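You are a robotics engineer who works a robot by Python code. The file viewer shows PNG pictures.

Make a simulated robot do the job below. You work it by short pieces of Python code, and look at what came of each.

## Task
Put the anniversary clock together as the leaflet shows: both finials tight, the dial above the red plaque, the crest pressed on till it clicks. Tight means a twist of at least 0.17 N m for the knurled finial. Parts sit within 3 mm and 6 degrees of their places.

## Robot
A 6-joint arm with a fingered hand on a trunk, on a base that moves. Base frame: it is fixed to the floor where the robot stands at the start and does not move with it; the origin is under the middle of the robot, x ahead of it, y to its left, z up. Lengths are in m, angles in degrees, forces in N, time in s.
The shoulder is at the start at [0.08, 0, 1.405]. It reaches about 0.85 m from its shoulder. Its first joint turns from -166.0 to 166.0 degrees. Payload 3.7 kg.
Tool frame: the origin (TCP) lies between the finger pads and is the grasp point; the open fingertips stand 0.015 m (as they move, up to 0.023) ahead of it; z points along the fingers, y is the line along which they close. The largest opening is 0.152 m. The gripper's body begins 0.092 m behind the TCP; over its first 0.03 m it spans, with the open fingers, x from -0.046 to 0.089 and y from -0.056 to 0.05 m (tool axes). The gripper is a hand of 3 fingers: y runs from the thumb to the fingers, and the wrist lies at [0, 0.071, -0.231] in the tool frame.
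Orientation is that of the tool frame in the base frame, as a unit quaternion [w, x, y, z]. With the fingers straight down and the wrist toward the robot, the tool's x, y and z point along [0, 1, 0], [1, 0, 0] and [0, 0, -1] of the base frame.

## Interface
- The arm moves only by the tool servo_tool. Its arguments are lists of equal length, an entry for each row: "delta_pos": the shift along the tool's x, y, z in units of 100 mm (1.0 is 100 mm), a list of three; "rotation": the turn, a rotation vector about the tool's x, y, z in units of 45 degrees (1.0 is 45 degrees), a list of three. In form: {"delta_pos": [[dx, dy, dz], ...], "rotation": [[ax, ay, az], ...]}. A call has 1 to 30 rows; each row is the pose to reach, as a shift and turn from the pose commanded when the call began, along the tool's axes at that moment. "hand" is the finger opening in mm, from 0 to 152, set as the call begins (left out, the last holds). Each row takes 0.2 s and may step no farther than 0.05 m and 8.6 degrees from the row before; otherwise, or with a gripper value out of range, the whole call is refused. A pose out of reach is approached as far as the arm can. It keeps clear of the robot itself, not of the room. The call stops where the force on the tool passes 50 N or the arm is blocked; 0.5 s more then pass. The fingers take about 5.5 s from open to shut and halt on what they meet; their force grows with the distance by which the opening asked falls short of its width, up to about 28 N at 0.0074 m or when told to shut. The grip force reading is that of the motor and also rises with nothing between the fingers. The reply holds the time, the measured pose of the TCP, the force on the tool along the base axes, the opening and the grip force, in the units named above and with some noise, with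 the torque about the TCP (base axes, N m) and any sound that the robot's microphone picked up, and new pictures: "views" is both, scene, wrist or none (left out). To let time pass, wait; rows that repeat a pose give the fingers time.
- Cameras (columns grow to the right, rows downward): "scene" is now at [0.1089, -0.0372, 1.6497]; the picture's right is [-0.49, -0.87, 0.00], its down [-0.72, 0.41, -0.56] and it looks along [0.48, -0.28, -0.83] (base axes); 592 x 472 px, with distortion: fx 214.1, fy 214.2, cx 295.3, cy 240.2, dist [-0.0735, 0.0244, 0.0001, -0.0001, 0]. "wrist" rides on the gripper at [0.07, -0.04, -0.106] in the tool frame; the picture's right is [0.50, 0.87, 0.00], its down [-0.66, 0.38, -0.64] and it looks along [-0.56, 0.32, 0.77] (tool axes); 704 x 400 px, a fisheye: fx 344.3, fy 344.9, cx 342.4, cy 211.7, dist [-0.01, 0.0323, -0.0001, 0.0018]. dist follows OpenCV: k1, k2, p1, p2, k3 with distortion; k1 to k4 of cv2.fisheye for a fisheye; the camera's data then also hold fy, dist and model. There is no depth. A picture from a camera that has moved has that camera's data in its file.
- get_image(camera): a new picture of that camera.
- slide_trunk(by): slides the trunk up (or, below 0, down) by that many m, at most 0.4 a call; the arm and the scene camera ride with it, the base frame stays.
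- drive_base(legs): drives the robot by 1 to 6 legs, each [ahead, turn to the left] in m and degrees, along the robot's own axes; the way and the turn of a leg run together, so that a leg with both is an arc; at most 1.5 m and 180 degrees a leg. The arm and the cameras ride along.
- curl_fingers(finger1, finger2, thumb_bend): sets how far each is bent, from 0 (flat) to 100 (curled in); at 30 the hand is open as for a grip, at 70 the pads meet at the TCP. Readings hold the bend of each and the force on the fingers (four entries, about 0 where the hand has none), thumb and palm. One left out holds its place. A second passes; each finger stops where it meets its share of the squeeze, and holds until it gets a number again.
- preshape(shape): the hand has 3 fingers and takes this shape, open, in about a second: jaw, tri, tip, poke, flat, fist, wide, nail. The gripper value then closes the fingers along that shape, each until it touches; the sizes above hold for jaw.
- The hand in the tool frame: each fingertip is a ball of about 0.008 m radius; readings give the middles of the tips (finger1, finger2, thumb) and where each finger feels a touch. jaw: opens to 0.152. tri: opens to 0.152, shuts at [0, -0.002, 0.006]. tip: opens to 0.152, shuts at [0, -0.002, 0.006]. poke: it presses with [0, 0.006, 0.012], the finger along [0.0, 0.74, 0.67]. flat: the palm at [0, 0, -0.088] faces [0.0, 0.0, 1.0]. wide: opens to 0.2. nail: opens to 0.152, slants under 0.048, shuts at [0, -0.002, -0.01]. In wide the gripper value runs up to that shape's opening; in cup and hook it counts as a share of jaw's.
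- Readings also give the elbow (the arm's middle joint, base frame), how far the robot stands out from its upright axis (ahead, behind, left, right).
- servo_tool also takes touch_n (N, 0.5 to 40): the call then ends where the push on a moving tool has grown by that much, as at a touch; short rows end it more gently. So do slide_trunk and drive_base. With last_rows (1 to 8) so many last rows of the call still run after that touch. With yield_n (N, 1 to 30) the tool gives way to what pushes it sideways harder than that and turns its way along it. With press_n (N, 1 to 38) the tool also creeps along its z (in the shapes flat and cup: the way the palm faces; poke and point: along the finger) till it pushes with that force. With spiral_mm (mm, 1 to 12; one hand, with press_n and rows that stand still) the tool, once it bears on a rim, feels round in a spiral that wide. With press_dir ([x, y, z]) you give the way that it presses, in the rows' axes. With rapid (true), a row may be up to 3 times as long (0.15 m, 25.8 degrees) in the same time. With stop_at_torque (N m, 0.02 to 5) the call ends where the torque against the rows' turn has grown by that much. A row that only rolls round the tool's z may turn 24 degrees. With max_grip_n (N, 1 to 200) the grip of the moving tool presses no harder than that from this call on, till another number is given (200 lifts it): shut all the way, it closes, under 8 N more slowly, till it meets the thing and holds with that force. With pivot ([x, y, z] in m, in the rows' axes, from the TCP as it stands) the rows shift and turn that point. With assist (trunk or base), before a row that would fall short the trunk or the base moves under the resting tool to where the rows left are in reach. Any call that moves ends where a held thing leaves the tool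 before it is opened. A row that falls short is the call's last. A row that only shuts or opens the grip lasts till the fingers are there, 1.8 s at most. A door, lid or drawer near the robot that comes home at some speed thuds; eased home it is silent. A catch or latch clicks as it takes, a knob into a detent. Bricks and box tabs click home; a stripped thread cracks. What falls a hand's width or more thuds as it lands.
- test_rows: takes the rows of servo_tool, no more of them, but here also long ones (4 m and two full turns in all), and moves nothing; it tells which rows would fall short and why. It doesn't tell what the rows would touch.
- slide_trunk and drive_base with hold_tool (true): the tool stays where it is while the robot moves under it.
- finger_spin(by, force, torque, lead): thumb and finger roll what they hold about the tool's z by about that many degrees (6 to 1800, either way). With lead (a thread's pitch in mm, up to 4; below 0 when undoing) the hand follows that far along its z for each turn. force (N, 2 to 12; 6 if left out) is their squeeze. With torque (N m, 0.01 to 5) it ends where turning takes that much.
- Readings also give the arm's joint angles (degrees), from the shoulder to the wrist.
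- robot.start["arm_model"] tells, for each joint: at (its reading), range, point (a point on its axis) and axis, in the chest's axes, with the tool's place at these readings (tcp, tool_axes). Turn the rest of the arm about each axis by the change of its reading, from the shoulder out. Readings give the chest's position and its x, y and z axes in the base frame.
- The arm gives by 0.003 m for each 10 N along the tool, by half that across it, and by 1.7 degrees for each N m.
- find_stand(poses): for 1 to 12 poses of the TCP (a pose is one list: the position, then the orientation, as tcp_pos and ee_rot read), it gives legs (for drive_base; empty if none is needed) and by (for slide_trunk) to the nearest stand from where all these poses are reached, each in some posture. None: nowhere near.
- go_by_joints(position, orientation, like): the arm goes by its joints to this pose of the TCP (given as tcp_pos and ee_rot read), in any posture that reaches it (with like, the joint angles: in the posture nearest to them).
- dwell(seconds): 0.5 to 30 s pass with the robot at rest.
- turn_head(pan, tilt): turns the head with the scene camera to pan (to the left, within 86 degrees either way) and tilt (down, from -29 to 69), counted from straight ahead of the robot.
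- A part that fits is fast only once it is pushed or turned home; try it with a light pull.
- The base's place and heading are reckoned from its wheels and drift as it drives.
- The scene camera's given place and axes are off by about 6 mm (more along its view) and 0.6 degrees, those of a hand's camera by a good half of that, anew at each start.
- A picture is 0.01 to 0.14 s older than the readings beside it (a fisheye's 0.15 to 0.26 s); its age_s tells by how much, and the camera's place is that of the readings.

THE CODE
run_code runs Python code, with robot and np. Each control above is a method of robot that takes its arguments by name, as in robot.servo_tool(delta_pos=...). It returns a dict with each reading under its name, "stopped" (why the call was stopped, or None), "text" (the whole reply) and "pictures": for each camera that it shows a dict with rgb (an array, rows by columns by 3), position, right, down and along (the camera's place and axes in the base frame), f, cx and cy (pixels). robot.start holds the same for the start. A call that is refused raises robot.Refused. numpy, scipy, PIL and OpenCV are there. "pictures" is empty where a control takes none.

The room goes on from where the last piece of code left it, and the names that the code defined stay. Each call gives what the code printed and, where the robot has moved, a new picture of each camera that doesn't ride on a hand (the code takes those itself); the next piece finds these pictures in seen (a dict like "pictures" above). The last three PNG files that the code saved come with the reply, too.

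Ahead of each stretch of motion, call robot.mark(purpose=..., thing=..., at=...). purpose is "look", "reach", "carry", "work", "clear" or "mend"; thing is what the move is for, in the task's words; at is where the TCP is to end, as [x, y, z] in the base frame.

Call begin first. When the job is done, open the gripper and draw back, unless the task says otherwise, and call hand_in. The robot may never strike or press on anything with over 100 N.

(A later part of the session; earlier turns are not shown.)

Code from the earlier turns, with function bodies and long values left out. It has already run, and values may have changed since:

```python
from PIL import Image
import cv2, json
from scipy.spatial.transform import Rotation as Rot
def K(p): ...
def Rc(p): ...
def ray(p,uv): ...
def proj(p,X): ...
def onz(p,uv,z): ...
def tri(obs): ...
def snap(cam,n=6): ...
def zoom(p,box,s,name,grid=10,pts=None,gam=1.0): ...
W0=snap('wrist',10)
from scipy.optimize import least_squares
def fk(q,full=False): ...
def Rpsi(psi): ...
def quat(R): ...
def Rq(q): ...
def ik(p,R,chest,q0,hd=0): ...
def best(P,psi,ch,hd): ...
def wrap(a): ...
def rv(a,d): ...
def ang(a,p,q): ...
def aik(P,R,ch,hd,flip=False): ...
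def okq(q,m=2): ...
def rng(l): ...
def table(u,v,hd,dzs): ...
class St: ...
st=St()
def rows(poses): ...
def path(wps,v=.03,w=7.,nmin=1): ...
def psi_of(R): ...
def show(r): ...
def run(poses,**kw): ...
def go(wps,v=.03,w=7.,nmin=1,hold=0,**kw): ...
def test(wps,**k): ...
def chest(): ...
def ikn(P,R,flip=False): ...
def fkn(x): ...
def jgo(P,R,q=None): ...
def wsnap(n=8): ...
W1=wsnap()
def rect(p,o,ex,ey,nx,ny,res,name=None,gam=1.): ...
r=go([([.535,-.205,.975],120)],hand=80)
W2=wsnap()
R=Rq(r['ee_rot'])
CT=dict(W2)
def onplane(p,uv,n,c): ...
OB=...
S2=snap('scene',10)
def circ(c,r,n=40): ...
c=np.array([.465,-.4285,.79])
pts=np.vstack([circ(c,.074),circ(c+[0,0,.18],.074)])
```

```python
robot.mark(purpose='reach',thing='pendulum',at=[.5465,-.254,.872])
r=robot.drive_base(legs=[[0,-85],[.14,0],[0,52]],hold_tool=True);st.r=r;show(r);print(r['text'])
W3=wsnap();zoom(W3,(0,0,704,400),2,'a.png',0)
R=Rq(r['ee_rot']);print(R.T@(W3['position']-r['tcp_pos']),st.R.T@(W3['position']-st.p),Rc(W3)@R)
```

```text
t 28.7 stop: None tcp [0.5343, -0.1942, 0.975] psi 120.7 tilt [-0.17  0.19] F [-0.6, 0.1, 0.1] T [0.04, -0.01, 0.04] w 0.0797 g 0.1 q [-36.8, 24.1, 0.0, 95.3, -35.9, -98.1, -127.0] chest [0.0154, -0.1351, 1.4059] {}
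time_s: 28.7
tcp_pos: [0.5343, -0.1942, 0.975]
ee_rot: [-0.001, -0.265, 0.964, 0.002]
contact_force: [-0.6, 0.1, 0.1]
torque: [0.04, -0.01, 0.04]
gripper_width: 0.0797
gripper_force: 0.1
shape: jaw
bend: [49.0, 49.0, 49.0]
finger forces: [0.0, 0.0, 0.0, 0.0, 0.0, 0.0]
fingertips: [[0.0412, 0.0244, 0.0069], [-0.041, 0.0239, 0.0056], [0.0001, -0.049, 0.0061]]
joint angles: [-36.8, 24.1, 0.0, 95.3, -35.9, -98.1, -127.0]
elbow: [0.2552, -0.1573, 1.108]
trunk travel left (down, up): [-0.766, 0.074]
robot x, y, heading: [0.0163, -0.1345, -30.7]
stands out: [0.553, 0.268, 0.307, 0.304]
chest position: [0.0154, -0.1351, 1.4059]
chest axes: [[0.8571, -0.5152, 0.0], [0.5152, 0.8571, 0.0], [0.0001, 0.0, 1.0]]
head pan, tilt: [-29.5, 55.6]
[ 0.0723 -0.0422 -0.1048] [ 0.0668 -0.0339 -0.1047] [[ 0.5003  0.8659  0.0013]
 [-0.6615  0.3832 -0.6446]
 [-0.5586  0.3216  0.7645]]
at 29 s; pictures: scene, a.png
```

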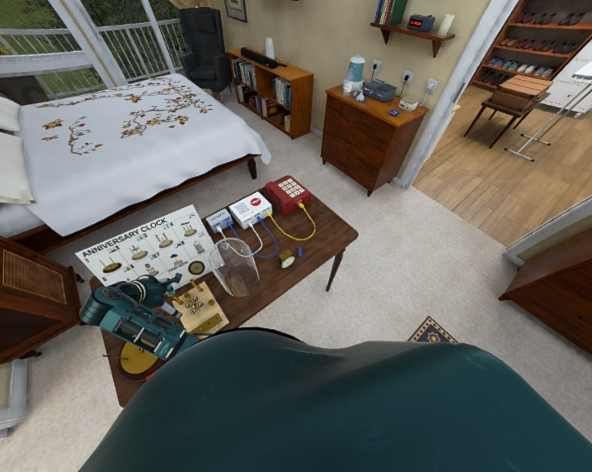

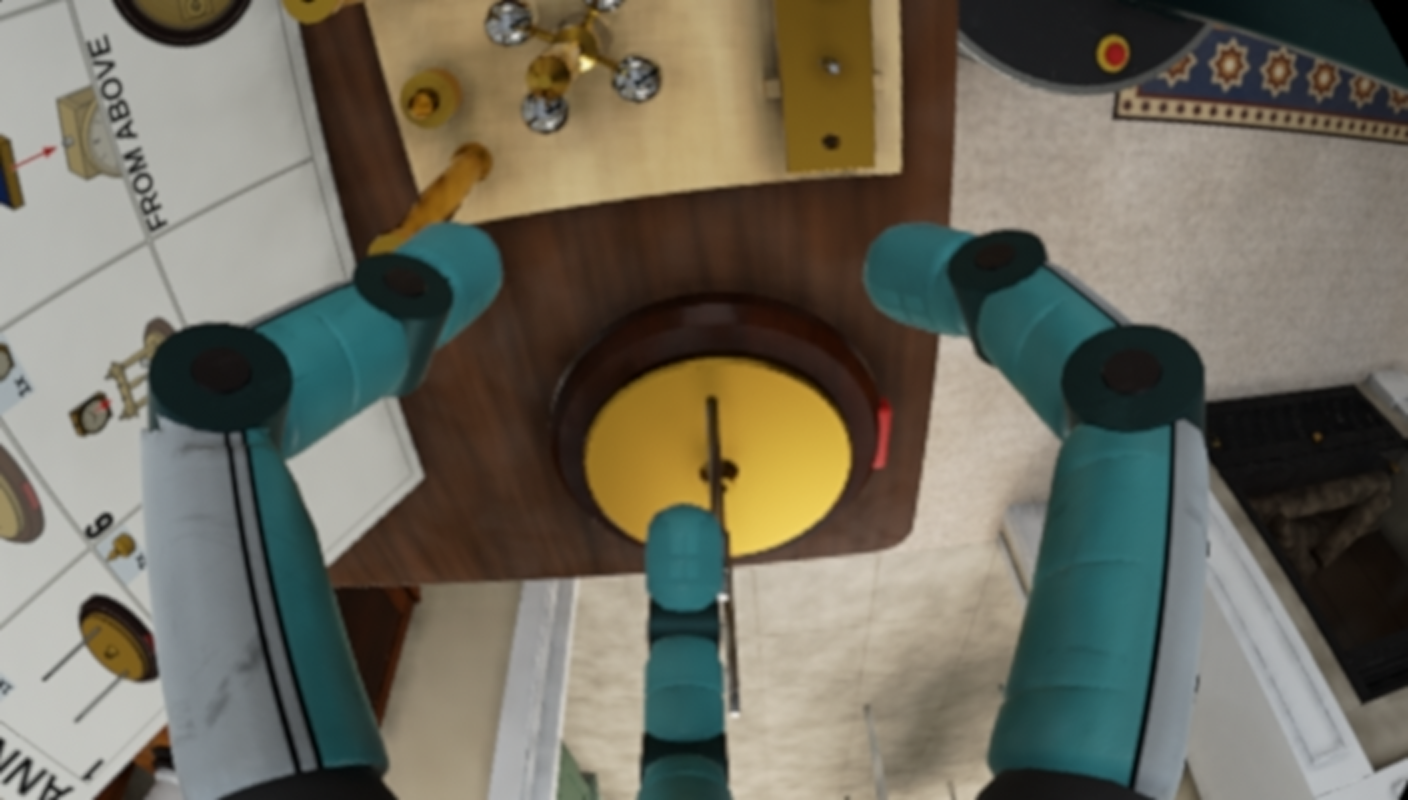

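```python
st.p=np.array([.5338,-.1955,.9748]);st.R=Rpsi(120.7)
c,A=chest();print(ikn(st.p,st.R),aik(st.p,st.R,c,-31.0),st.r['joint angles'])
def chest():
    return np.array(st.r['chest position']),np.array(st.r['chest axes']).T
def tab(pts,dzs):
    c,A=chest()
    for n,P in pts:
        print(n,[(dz,rng([psi for psi in range(-40,320,2) if okq(ikn(np.array(P)-[0,0,dz],psi))])) for dz in dzs])
PTS=[('pend',[.5465,-.25,.875]),('pendup',[.5465,-.25,1.03]),('base',[.602,-.033,.895]),('baseup',[.602,-.033,1.03]),('rodLhi',[.622,.012,1.04]),('rodLlo',[.622,.012,.905]),('rodRhi',[.582,-.079,1.04]),('finB',[.612,-.267,.805]),('finA',[.507,-.295,.805]),('colR',[.584,-.315,.88]),('plate',[.458,-.214,.812]),('mov',[.335,-.61,.83]),('crest',[.305,-.68,.8]),('top',[.602,-.033,1.0]),('dome',[.465,-.43,1.06]),('domeup',[.602,-.033,1.3])]
tab(PTS,[.07,0,-.05,-.1])
```

```text
[ -35.9259   25.039    92.9468  -35.3954  -96.8516 -126.962 ] [ -35.9148   25.033    92.9459  -35.393   -96.8466 -126.9608] [-36.8, 24.1, 0.0, 95.3, -35.9, -98.1, -127.0]
pend [(0.07, [[86, 164], [178, 256]]), (0, [[42, 162], [180, 298]]), (-0.05, [[58, 160], [180, 282]]), (-0.1, [[76, 160], [182, 264]])]
pendup [(0.07, [[72, 160], [180, 268]]), (0, [[92, 158], [182, 250]]), (-0.05, [[106, 156], [184, 236]]), (-0.1, [[126, 154], [186, 216]])]
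base [(0.07, [[154, 188], [202, 234]]), (0, [[116, 186], [204, 274]]), (-0.05, [[98, 186], [204, 292]]), (-0.1, [[82, 184], [206, 308]])]
baseup [(0.07, [[92, 186], [204, 298]]), (0, [[88, 184], [206, 302]]), (-0.05, [[106, 182], [208, 284]]), (-0.1, [[118, 182], [208, 270]])]
rodLhi [(0.07, [[118, 190], [208, 278]]), (0, [[102, 188], [210, 294]]), (-0.05, [[94, 186], [210, 302]]), (-0.1, [[104, 186], [212, 292]])]
rodLlo [(0.07, []), (0, [[142, 190], [206, 254]]), (-0.05, [[124, 190], [208, 274]]), (-0.1, [[110, 188], [208, 288]])]
rodRhi [(0.07, [[78, 180], [200, 304]]), (0, [[104, 178], [202, 278]]), (-0.05, [[116, 178], [204, 264]]), (-0.1, [[130, 176], [206, 250]])]
finB [(0.07, []), (0, [[154, 164], [176, 186]]), (-0.05, [[112, 162], [178, 228]]), (-0.1, [[88, 162], [178, 252]])]
finA [(0.07, [[108, 158], [170, 220]]), (0, [[54, 156], [172, 274]]), (-0.05, [[12, 156], [172, 316]]), (-0.1, [[56, 154], [174, 272]])]
colR [(0.07, [[120, 158], [170, 208]]), (0, [[80, 156], [172, 248]]), (-0.05, [[60, 156], [174, 270]]), (-0.1, [[40, 154], [174, 288]])]
plate [(0.07, [[58, 168], [180, 290]]), (0, [[38, 166], [182, 310]]), (-0.05, [[66, 166], [182, 282]]), (-0.1, [[82, 164], [184, 266]])]
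mov [(0.07, [[116, 116], [124, 126]]), (0, [[46, 114], [128, 194]]), (-0.05, [[22, 112], [128, 220]]), (-0.1, [[-2, 112], [130, 244]])]
crest [(0.07, []), (0, []), (-0.05, [[72, 108], [122, 158]]), (-0.1, [[46, 106], [122, 184]])]
top [(0.07, [[102, 186], [204, 286]]), (0, [[80, 184], [206, 310]]), (-0.05, [[98, 184], [206, 292]]), (-0.1, [[112, 182], [208, 278]])]
dome [(0.07, [[60, 136], [158, 234]]), (0, [[78, 132], [160, 214]]), (-0.05, [[96, 130], [162, 196]]), (-0.1, [])]
domeup [(0.07, [[148, 178], [212, 244]]), (0, []), (-0.05, []), (-0.1, [])]
at 29 s; pictures: none, as the robot has not moved
```

```python
LOG=[]
def look(name='a.png',n=8):
    w=wsnap(n);WS.append(w);r=w['r'];R=Rq(r['ee_rot'])
    print('W',len(WS)-1,'cam-tcp',R.T@(w['position']-r['tcp_pos']),'cam-cmd',st.R.T@(w['position']-st.p),'tcp-cmd',np.array(r['tcp_pos'])-st.p,'tips',r['fingertips'])
    if name:zoom(w,(0,0,704,400),2,name,0)
    return w
WS=[W0,W1,W2,W3]
r=go([([.5465,-.251,.955],77)],hand=40)
W4=look()
r=robot.turn_head(pan=15,tilt=58);st.r=r;show(r)
W5=look(None)
print(W4['position'],W5['position'],np.abs(W4['rgb'].astype(float)-W5['rgb']).mean())
```

```text
t 31.5 stop: None tcp [0.5487, -0.2514, 0.9548] psi 76.8 tilt [-0.07  0.35] F [-0.7, -0.6, 0.0] T [0.01, 0.01, 0.0] w 0.0394 g 0.1 q [-30.1, 34.1, 0.0, 73.1, -41.9, -110.9, -92.2] chest [0.0155, -0.135, 1.4059] {"joints allow a turn about the tool's z of": [0.0, -80.0]}
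W 4 cam-tcp [ 0.0703 -0.0422 -0.1059] cam-cmd [ 0.068  -0.0425 -0.1056] tcp-cmd [ 0.0022 -0.0004 -0.0002] tips [[0.0235, 0.014, 0.0058], [-0.0235, 0.0137, 0.0062], [0.0003, -0.0277, 0.0062]]
t 33.0 stop: None tcp [0.5485, -0.2515, 0.9548] psi 76.8 tilt [-0.07  0.35] F [0.2, 0.7, 1.2] T [0.05, 0.03, 0.03] w 0.0394 g 0.1 q [-30.1, 34.1, 0.0, 73.1, -41.9, -110.9, -92.2] chest [0.0154, -0.135, 1.4059] {}
W 5 cam-tcp [ 0.0703 -0.0422 -0.1059] cam-cmd [ 0.0682 -0.0426 -0.1056] tcp-cmd [ 0.002  -0.0005 -0.0002] tips [[0.0235, 0.014, 0.0058], [-0.0235, 0.0137, 0.0062], [0.0003, -0.0277, 0.0062]]
[ 0.4707 -0.2771  1.0606] [ 0.4705 -0.2772  1.0606] 1.8095288825757576
at 33 s; pictures: scene, a.png
```

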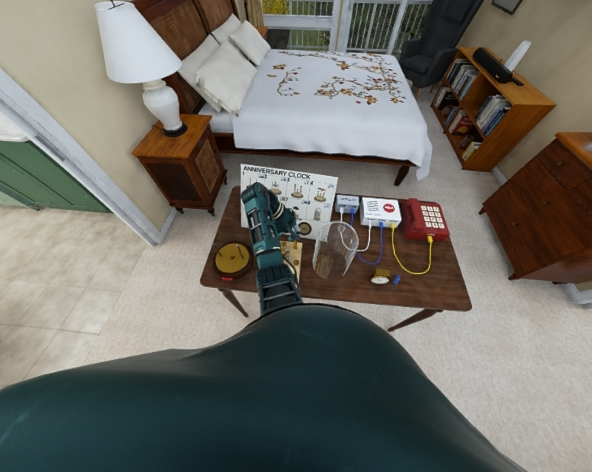

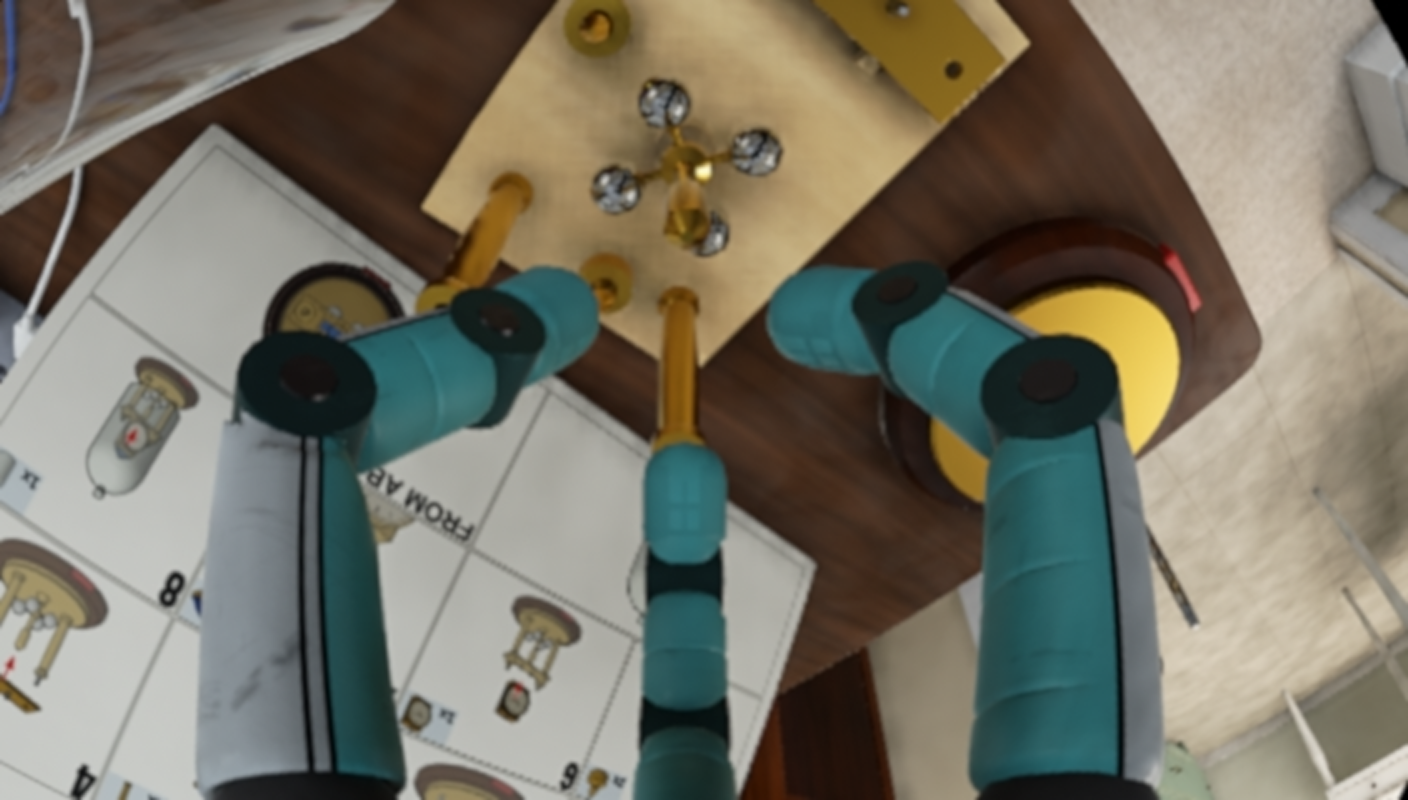

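```python
def trunk(by,**k):
    z0=st.r['chest position'][2]
    r=robot.slide_trunk(by=by,**k);st.r=r;show(r)
    if not k.get('hold_tool'): st.p=st.p+[0,0,r['chest position'][2]-z0]
    return r
trunk(-.04);W6=look()
zoom(W5,(200,0,530,200),4,'b.png');zoom(W6,(200,0,580,260),4,'c.png')
```

```text
t 34.1 stop: None tcp [0.5472, -0.2516, 0.9159] psi 76.9 tilt [0.04 0.34] F [-1.3, 0.5, -0.2] T [0.0, 0.04, 0.0] w 0.0394 g 0.0 q [-30.1, 34.1, 0.0, 73.2, -41.9, -111.0, -92.3] chest [0.015, -0.1349, 1.3649] {}
W 6 cam-tcp [ 0.0698 -0.0413 -0.1057] cam-cmd [ 0.069  -0.0423 -0.1074] tcp-cmd [ 0.0007 -0.0006  0.0019] tips [[0.0235, 0.014, 0.0058], [-0.0235, 0.0137, 0.0062], [0.0003, -0.0277, 0.0062]]
at 34 s; pictures: scene, a.png, b.png, c.png
```

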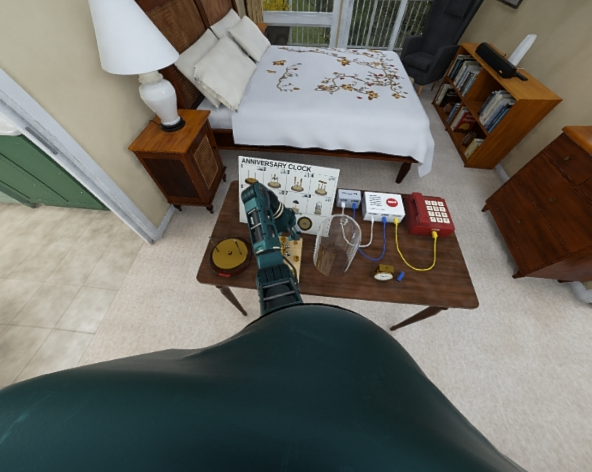

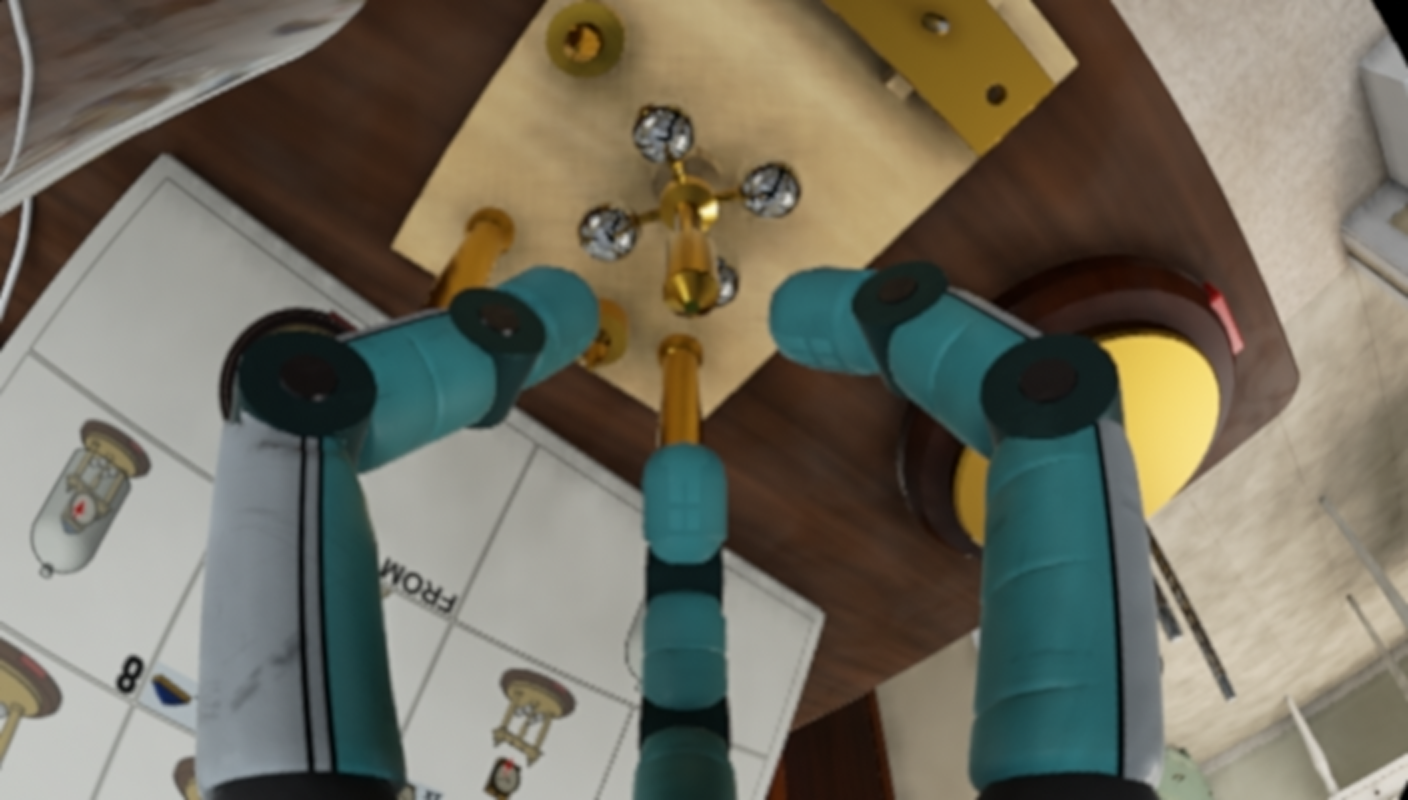

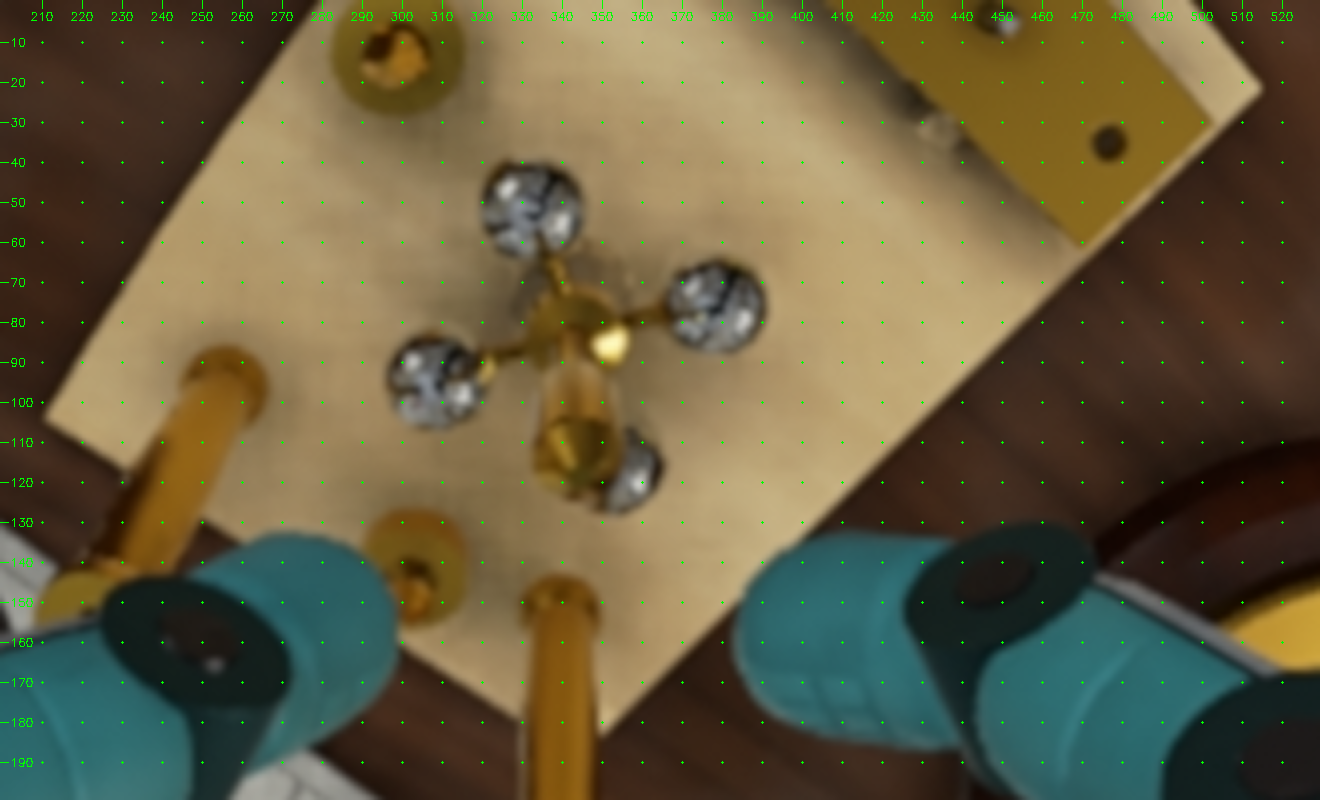

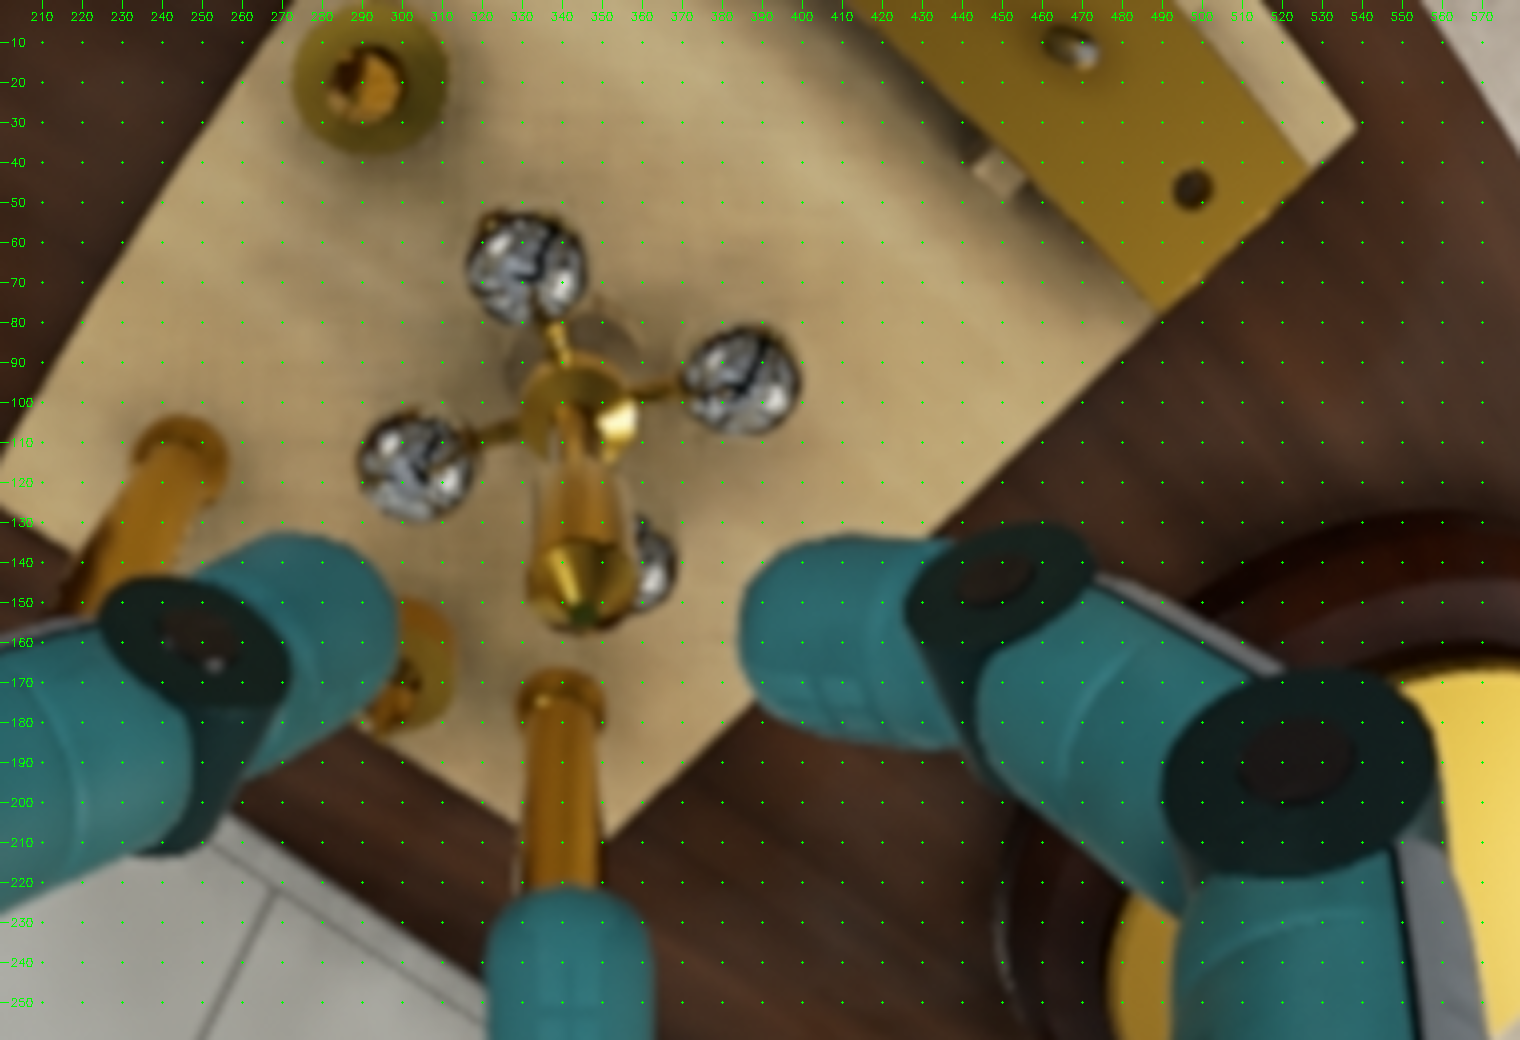

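```python
def montage(items,name,h=12,s=10,cols=6,gam=.85):
    T=[]
    for lab,p,uv in items:
        uv=np.array(uv,float);n=2*h*s
        M=np.array([[1/s,0,uv[0]-h],[0,1/s,uv[1]-h]])
        a=cv2.warpAffine(p['rgb'],M,(n,n),flags=cv2.INTER_CUBIC|cv2.WARP_INVERSE_MAP);a=(255*(a/255.)**gam).astype(np.uint8)
        c=h*s
        for d in((1,0),(-1,0),(0,1),(0,-1)):
            for k in(5,10):cv2.circle(a,(c+d[0]*k*s,c+d[1]*k*s),1,(0,255,0),-1)
        cv2.circle(a,(c,c),2,(255,0,255),-1);cv2.putText(a,'%s %.1f,%.1f'%(lab,*uv),(2,12),0,.42,(0,255,0),1);a[:,0]=255;a[0]=255;T.append(a)
    while len(T)%cols:T.append(np.zeros_like(T[0]))
    Image.fromarray(np.vstack([np.hstack(T[i:i+cols]) for i in range(0,len(T),cols)])).save(name)
O={k:{[id(w) for w in WS].index(id(p)):uv for p,uv in o} for k,o in OB.items()}
def add(i,**kw):
    for k,v in kw.items():O.setdefault(k,{})[i]=tuple(v)
add(5,ball1=(378.5,76),ball2=(353.3,116.7),ball3=(308.3,94.8),ball4=(332.4,52),phole=(476.6,35.1),trayFL=(515.3,21.5),trayBR=(210.3,104.3),trayBL=(350.3,183.5),finAs=(299,12.5),finBt=(302,150),rodLt=(597,313),leafBL=(408,283),leafBR=(107,62),pin1=(451.3,5.3))
add(6,ball1=(385.2,94.6),ball3=(303.4,116.1),ball4=(331.2,66.5),phole=(497.7,46.8),trayFL=(538.9,31.2),trayBR=(195,123.5),finAs=(292.2,19),rodLt=(614,348),rodRt=(588,318),leafBL=(412,307),leafBR=(82,77),pin1=(470.7,12.8))
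add(3,ball1=(318,39.5),ball2=(272.5,55),ball3=(254,11),phole=(415.5,71),trayFL=(451,86.5),rodLt=(367.5,357),rodRt=(361,298.5),rodRb=(355.5,199.5),leafBL=(212,239),pin1=(416,34),finBs=(213.5,50.5))
add(2,pin1=(420.3,41));add(1,leafBR=(84,57.5),trayBL=(286,130.7));add(0,trayBL=(262.5,310))
it=[('%s/%d'%(k,i),WS[i],uv) for k in O for i,uv in O[k].items() if k not in('pendt','finBt','finBs','finAs')]
montage(it[:30],'a.png');montage(it[30:],'b.png');print(len(it))
```

```text
67
at 34 s; pictures: a.png, b.png
```

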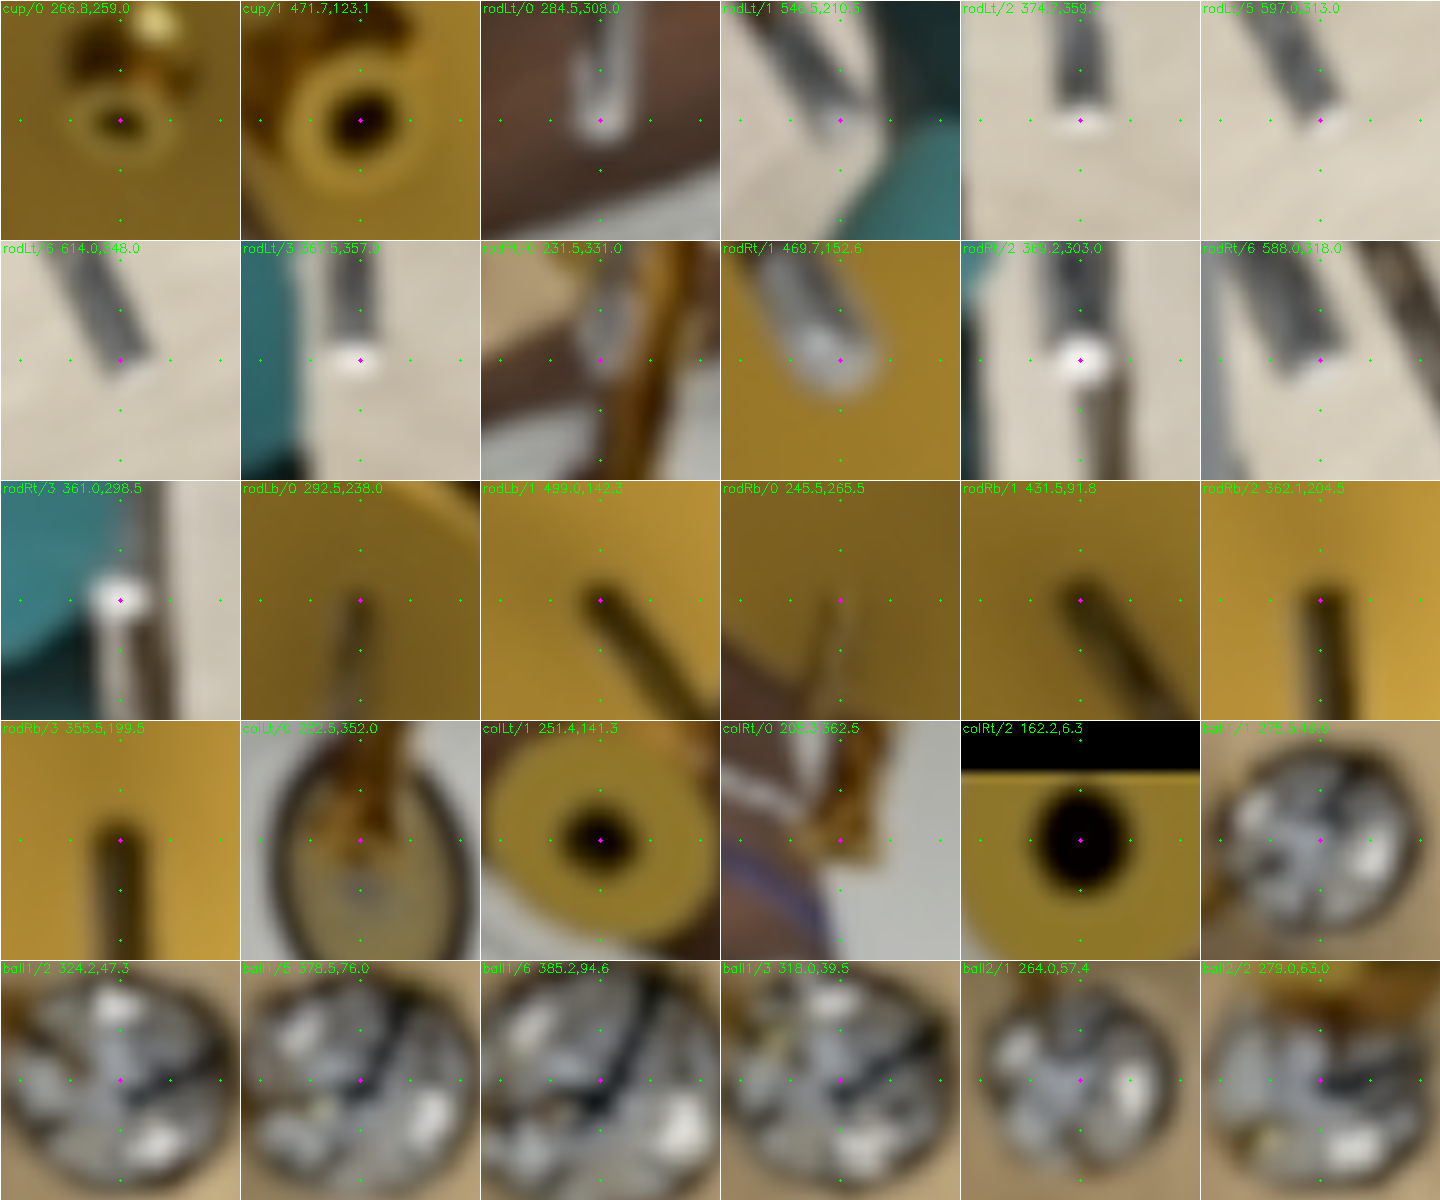

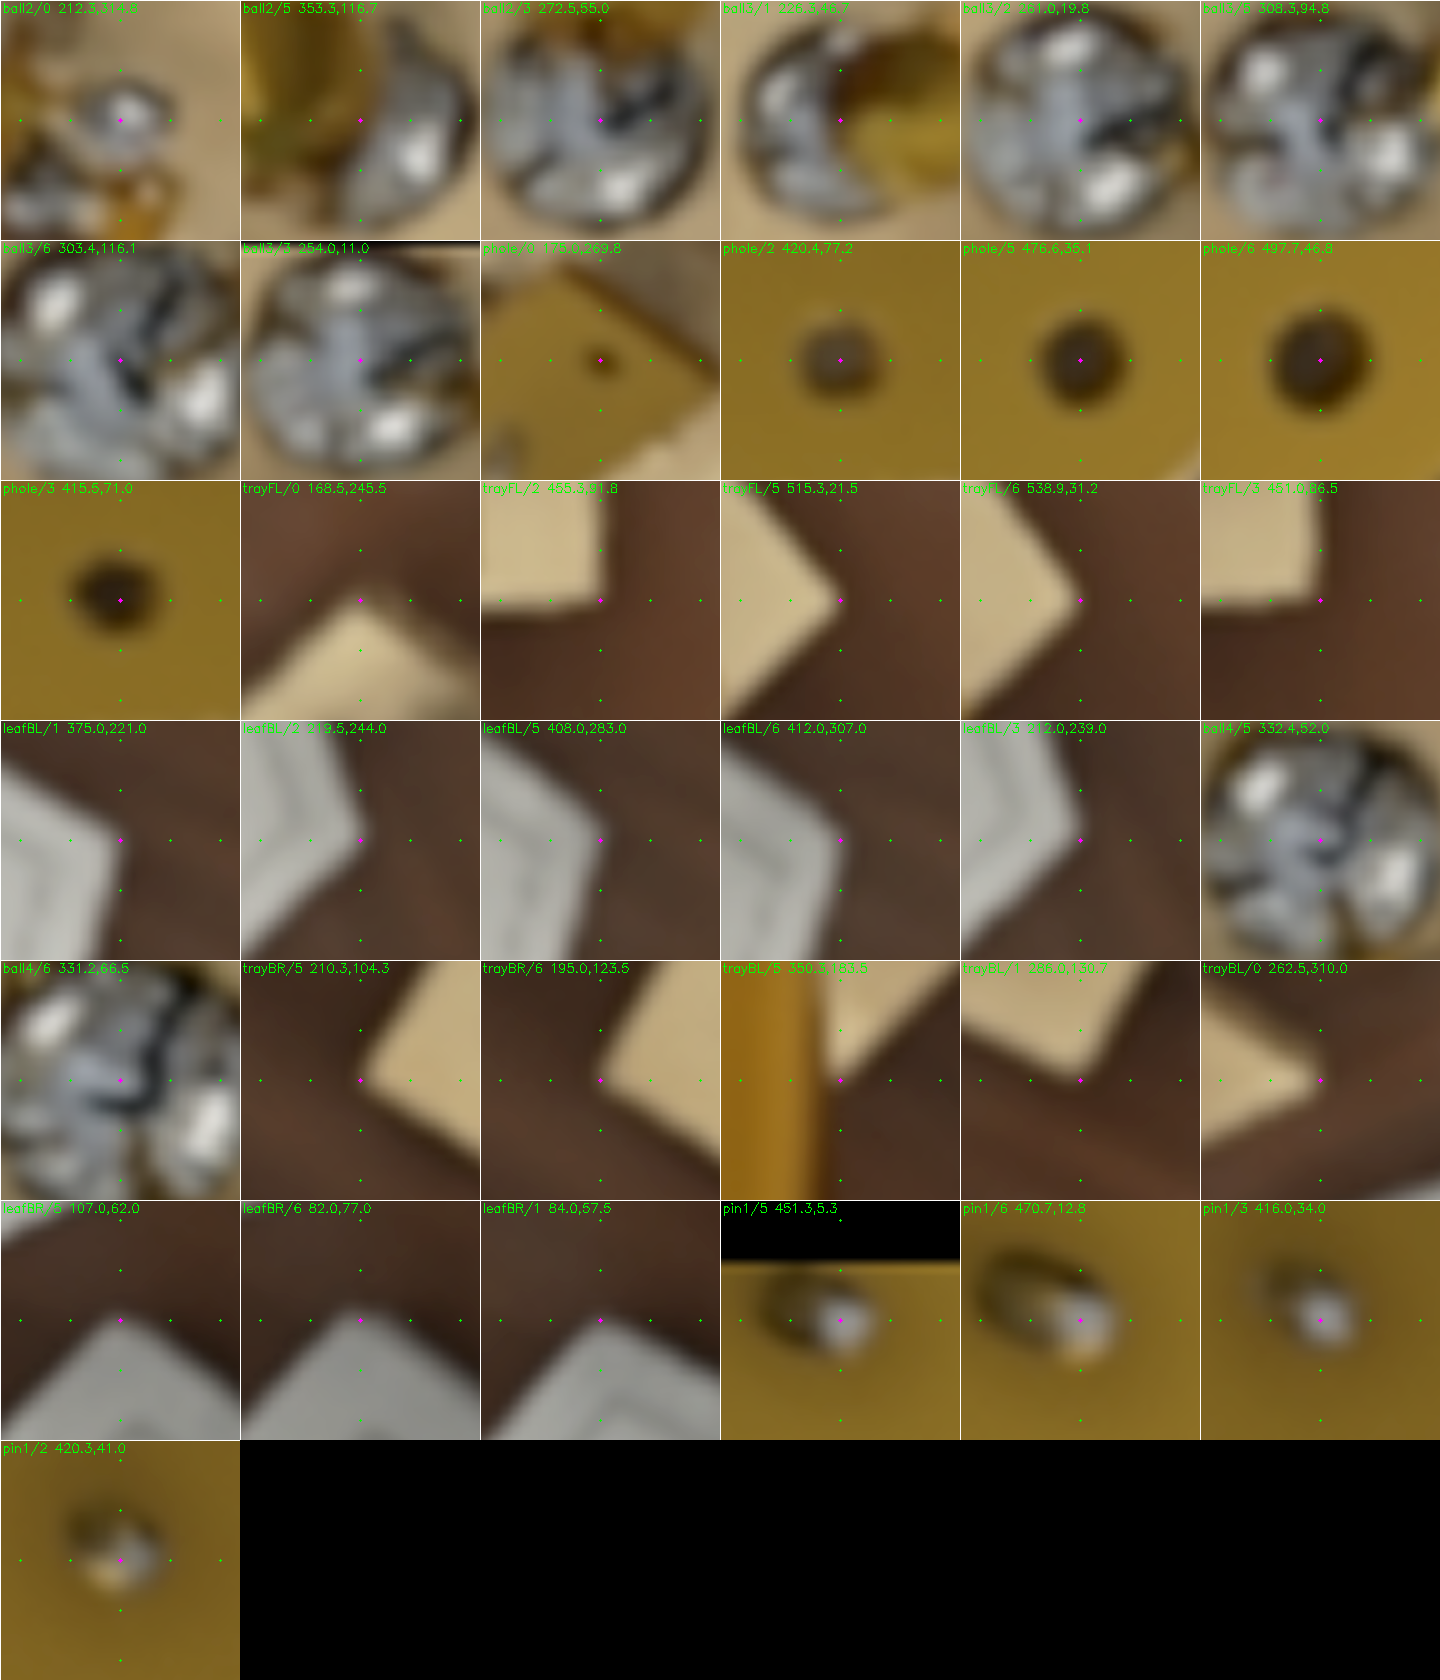

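```python
add(3,phole=(414.9,70.4),rodLt=(367,357),rodRt=(360.8,298.3),trayFL=(450.6,87),leafBL=(212.2,238.4),ball3=(254.3,10.8));add(6,rodRt=(587.8,319),rodLt=(614.8,349),leafBR=(82,76));add(2,leafBL=(220,243.7),trayFL=(455.5,92.3));add(5,rodLt=(597.3,313),leafBR=(107,61.4));add(1,leafBR=(84,57))
O['pendt'].pop(0)
M0p=np.array([.07,-.0415,-.1055]);M0R=Rc(CT)
def cam_from(p,R,mp,mR,base=W0):
    q=dict(base);A=mR@R.T;q.update(position=p+R@mp,right=A[0],down=A[1],along=A[2]);return q
def fproj(c):
    r=np.hypot(c[:,0],c[:,1]); th=np.arctan2(r,c[:,2]); k=W0['dist']
    s=th*(1+k[0]*th**2+k[1]*th**4+k[2]*th**6+k[3]*th**8)/np.maximum(r,1e-12)
    return np.c_[W0['f']*c[:,0]*s+W0['cx'],W0['fy']*c[:,1]*s+W0['cy']]
SIG={'pendt':2,'finBt':1.5,'finBs':1.2,'pin1':1,'colRt':1,'colLt':.8}
GRP=lambda i:0 if i<=2 else None
def BA(verbose=True):
    global LM,CAM,MP,MR,TP
    ks=[k for k in O if len(O[k])>=2];vs=sorted({i for k in ks for i in O[k]})
    X0=np.array([tri([(WS[i],uv) for i,uv in O[k].items()])[0] for k in ks])
    P0=[];R0=[]
    for i in vs:
        w=WS[i];Ra=Rq(w['r']['ee_rot']);Rb=Rc(w).T@M0R;R=Rot.from_matrix([Ra,Rb]).mean().as_matrix()
        P0.append(.5*(np.array(w['r']['tcp_pos'])+w['position']-Rb@M0p));R0.append(R)
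    P0=np.array(P0);R0=np.array(R0);nv=len(vs)
    oi=[];ok=[];uv=[];sg=[]
    for a,k in enumerate(ks):
        for i,x in O[k].items():oi.append(vs.index(i));ok.append(a);uv.append(x);sg.append(SIG.get(k,.45))
    uv=np.array(uv,float);sg=np.array(sg);g=np.array([GRP(i)==0 for i in vs]);c0=np.array([.55,-.2,.9])
    def un(x):
        mp=M0p+x[:3]*.002;mR=M0R@Rot.from_rotvec(np.radians(x[3:6]*.3)).as_matrix()
        d=x[12:12+6*nv].reshape(nv,6);P=P0+d[:,:3]*.0006;R=Rot.from_rotvec(np.radians(d[:,3:]*.12)).as_matrix()@R0
        D=Rot.from_rotvec(np.radians(x[9:12]*[.2,.2,1])).as_matrix()
        P[g]=(P[g]-c0)@D.T+c0+x[6:9]*[.01,.01,.001];R[g]=D@R[g]
        return mp,mR,P,R,X0+x[12+6*nv:].reshape(-1,3)*.001
    def f(x):
        mp,mR,P,R,X=un(x);c=(np.einsum('nji,nj->ni',R[oi],X[ok]-P[oi])-mp)@mR.T
        ex=[]
        L=dict(zip(ks,X))
        for s in'LR':ex+=list((L['rod%st'%s]-L['rod%sb'%s])[:2]/.0004)
        ex+=[(L['rodLt']-L['rodRt'])[2]/.0003,(L['rodLb']-L['rodRb'])[2]/.0003]+list((L['cup']-(L['rodLb']+L['rodRb'])/2)[:2]/.0002)
        return np.r_[((fproj(c)-uv)/sg[:,None]).ravel(),x[:12+6*nv],ex]
    s=least_squares(f,np.zeros(12+6*nv+3*len(ks)),loss='soft_l1',f_scale=2)
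    MP,MR,P,R,X=un(s.x);LM=dict(zip(ks,X));CAM={i:cam_from(P[j],R[j],MP,MR,WS[i]) for j,i in enumerate(vs)};TP={i:(P[j],R[j]) for j,i in enumerate(vs)}
    sd=np.sqrt(np.diag(np.linalg.pinv(s.jac.T@s.jac)));res=s.fun[:2*len(uv)].reshape(-1,2)*sg[:,None]
    print('rms px',res.std().round(2),'mount',MP,'sd mm',sd[:3]*2,'rot',s.x[3:6]*.3,sd[3:6]*.3,'drift',s.x[6:12])
    print('bad',[(ks[ok[j]],vs[oi[j]],res[j].round(1)) for j in range(len(uv)) if np.abs(res[j]).max()>1.1])
    for j,i in list(enumerate(vs))[-(99 if verbose else 3):]:print(' v',i,P[j],'dp',(s.x[12+6*j:15+6*j]*.6).round(1),'dr',(s.x[15+6*j:18+6*j]*.12).round(2),'tilt',np.degrees(R[j][:2,2]).round(2),'psi %.2f'%psi_of(R[j]),'p-cmd',((P[j]-WS[i].get('cp',P[j]))*1000).round(1))
    if verbose:
        for a,k in enumerate(ks):print(' ',k,LM[k],sd[12+6*nv+3*a:][:3].round(1))
BA()
CT=cam_from(np.zeros(3),np.eye(3),MP,MR,W6)
def sph(p,c,r,n=30):
    d=np.array(c)-p['position'];d/=np.linalg.norm(d);a=np.cross(d,[.3,.5,.1]);a/=np.linalg.norm(a);b=np.cross(d,a);t=np.linspace(0,6.28,n)
    return c+r*(np.outer(np.cos(t),a)+np.outer(np.sin(t),b))
zoom(W6,(230,120,450,290),6,'a.png',pts=proj(CT,np.vstack([sph(CT,np.array(t),.008) for t in W6['r']['fingertips']])))
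```

```text
Traceback (most recent call last):
  File "code21", line 47, in <module>
    BA()
    ~~^^
  File "code21", line 19, in BA
    w=WS[i];Ra=Rq(w['r']['ee_rot']);Rb=Rc(w).T@M0R;R=Rot.from_matrix([Ra,Rb]).mean().as_matrix()
                  ~^^^^^
KeyError: 'r'
at 34 s; pictures: none, as the robot has not moved
```

```python
W0['r']={k:v for k,v in robot.start.items() if k!='pictures'}
BA()
CT=cam_from(np.zeros(3),np.eye(3),MP,MR,W6)
def sph(p,c,r,n=30):
    d=np.array(c)-p['position'];d/=np.linalg.norm(d);a=np.cross(d,[.3,.5,.1]);a/=np.linalg.norm(a);b=np.cross(d,a);t=np.linspace(0,6.28,n)
    return c+r*(np.outer(np.cos(t),a)+np.outer(np.sin(t),b))
zoom(W6,(230,120,450,290),6,'a.png',pts=proj(CT,np.vstack([sph(CT,np.array(t),.008) for t in W6['r']['fingertips']])))
```

```text
rms px 0.59 mount [ 0.0688 -0.0397 -0.1055] sd mm [0.9138 0.855  2.    ] rot [-0.1083 -0.2737  0.1938] [0.1186 0.1184 0.1547] drift [ 0.03    0.2993  0.2632  0.2317 -0.1813 -0.023 ]
bad [('trayBL', 5, array([-3.4,  5.3])), ('trayBL', 1, array([ 1.7, -1.5]))]
 v 0 [0.5521 0.2667 1.0498] dp [ 0.1 -0.1  0.1] dr [ 0.   -0.02  0.03] tilt [0.69 0.27] psi 0.01 p-cmd [0. 0. 0.]
 v 1 [ 0.5652 -0.1669  1.0207] dp [-0.1  0.2 -0.1] dr [0.02 0.07 0.07] tilt [0.18 0.18] psi 68.13 p-cmd [0.2 3.1 0.7]
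 v 2 [ 0.5347 -0.2016  0.9751] dp [-0.  -0.2  0.1] dr [-0.03 -0.06 -0.07] tilt [-0.01 -0.1 ] psi 119.93 p-cmd [-0.3  3.4  0.1]
 v 3 [ 0.5336 -0.1947  0.9749] dp [-0.   0.4  0.2] dr [ 0.01 -0.04  0.01] tilt [-0.04  0.22] psi 120.76 p-cmd [-1.4 10.3 -0.1]
 v 5 [ 0.5479 -0.2519  0.9549] dp [-0.4 -0.2 -0.1] dr [0.02 0.06 0.01] tilt [-0.09  0.34] psi 76.90 p-cmd [ 1.4 -0.9 -0.1]
 v 6 [ 0.5477 -0.2518  0.9158] dp [ 0.4 -0.2 -0.2] dr [ 0.   -0.01 -0.02] tilt [0.02 0.31] psi 76.91 p-cmd [ 1.2 -0.8  1.8]
  cup [ 0.6031 -0.0298  0.8258] [0.8 1.  2.4]
  rodLt [0.6227 0.0161 0.9306] [0.8 1.1 2.2]
  rodRt [ 0.5835 -0.0755  0.9308] [0.7 1.  2.2]
  rodLb [0.6227 0.0161 0.8133] [0.9 1.1 2.4]
  rodRb [ 0.5835 -0.0758  0.8132] [0.8 0.9 2.4]
  colLt [ 0.6214 -0.2308  0.8872] [1.4 1.2 3. ]
  colRt [ 0.5874 -0.3133  0.8882] [1.6 1.2 3.4]
  pendt [ 0.549  -0.2495  0.8711] [1.8 1.3 5.9]
  ball1 [ 0.5343 -0.2276  0.8214] [0.8 0.8 2.7]
  ball2 [ 0.5699 -0.2353  0.823 ] [0.8 0.8 2.5]
  ball3 [ 0.5627 -0.2715  0.8214] [1.  0.8 2.8]
  finBt [ 0.6134 -0.2649  0.8142] [2.7 1.1 5.8]
  finBs [ 0.614  -0.2647  0.8047] [2.5 1.  5.8]
  phole [ 0.4802 -0.1654  0.8056] [0.8 0.9 2.5]
  trayFL [ 0.4556 -0.1313  0.7884] [0.9 1.  2.5]
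  leafBL [ 0.7755 -0.0917  0.7883] [2.1 1.5 3.1]
  ball4 [ 0.5281 -0.2637  0.8167] [ 2.8  1.  10.6]
  trayBR [ 0.6048 -0.353   0.788 ] [4.1 2.5 7.9]
  trayBL [ 0.6572 -0.2118  0.7903] [1.4 1.6 3. ]
  finAs [ 0.5102 -0.2957  0.7902] [ 2.9  1.7 18.2]
  leafBR [ 0.5802 -0.4579  0.7908] [2.2 3.5 4.9]
  pin1 [ 0.4677 -0.1959  0.8145] [1.  2.1 6.2]
at 34 s; pictures: a.png
```

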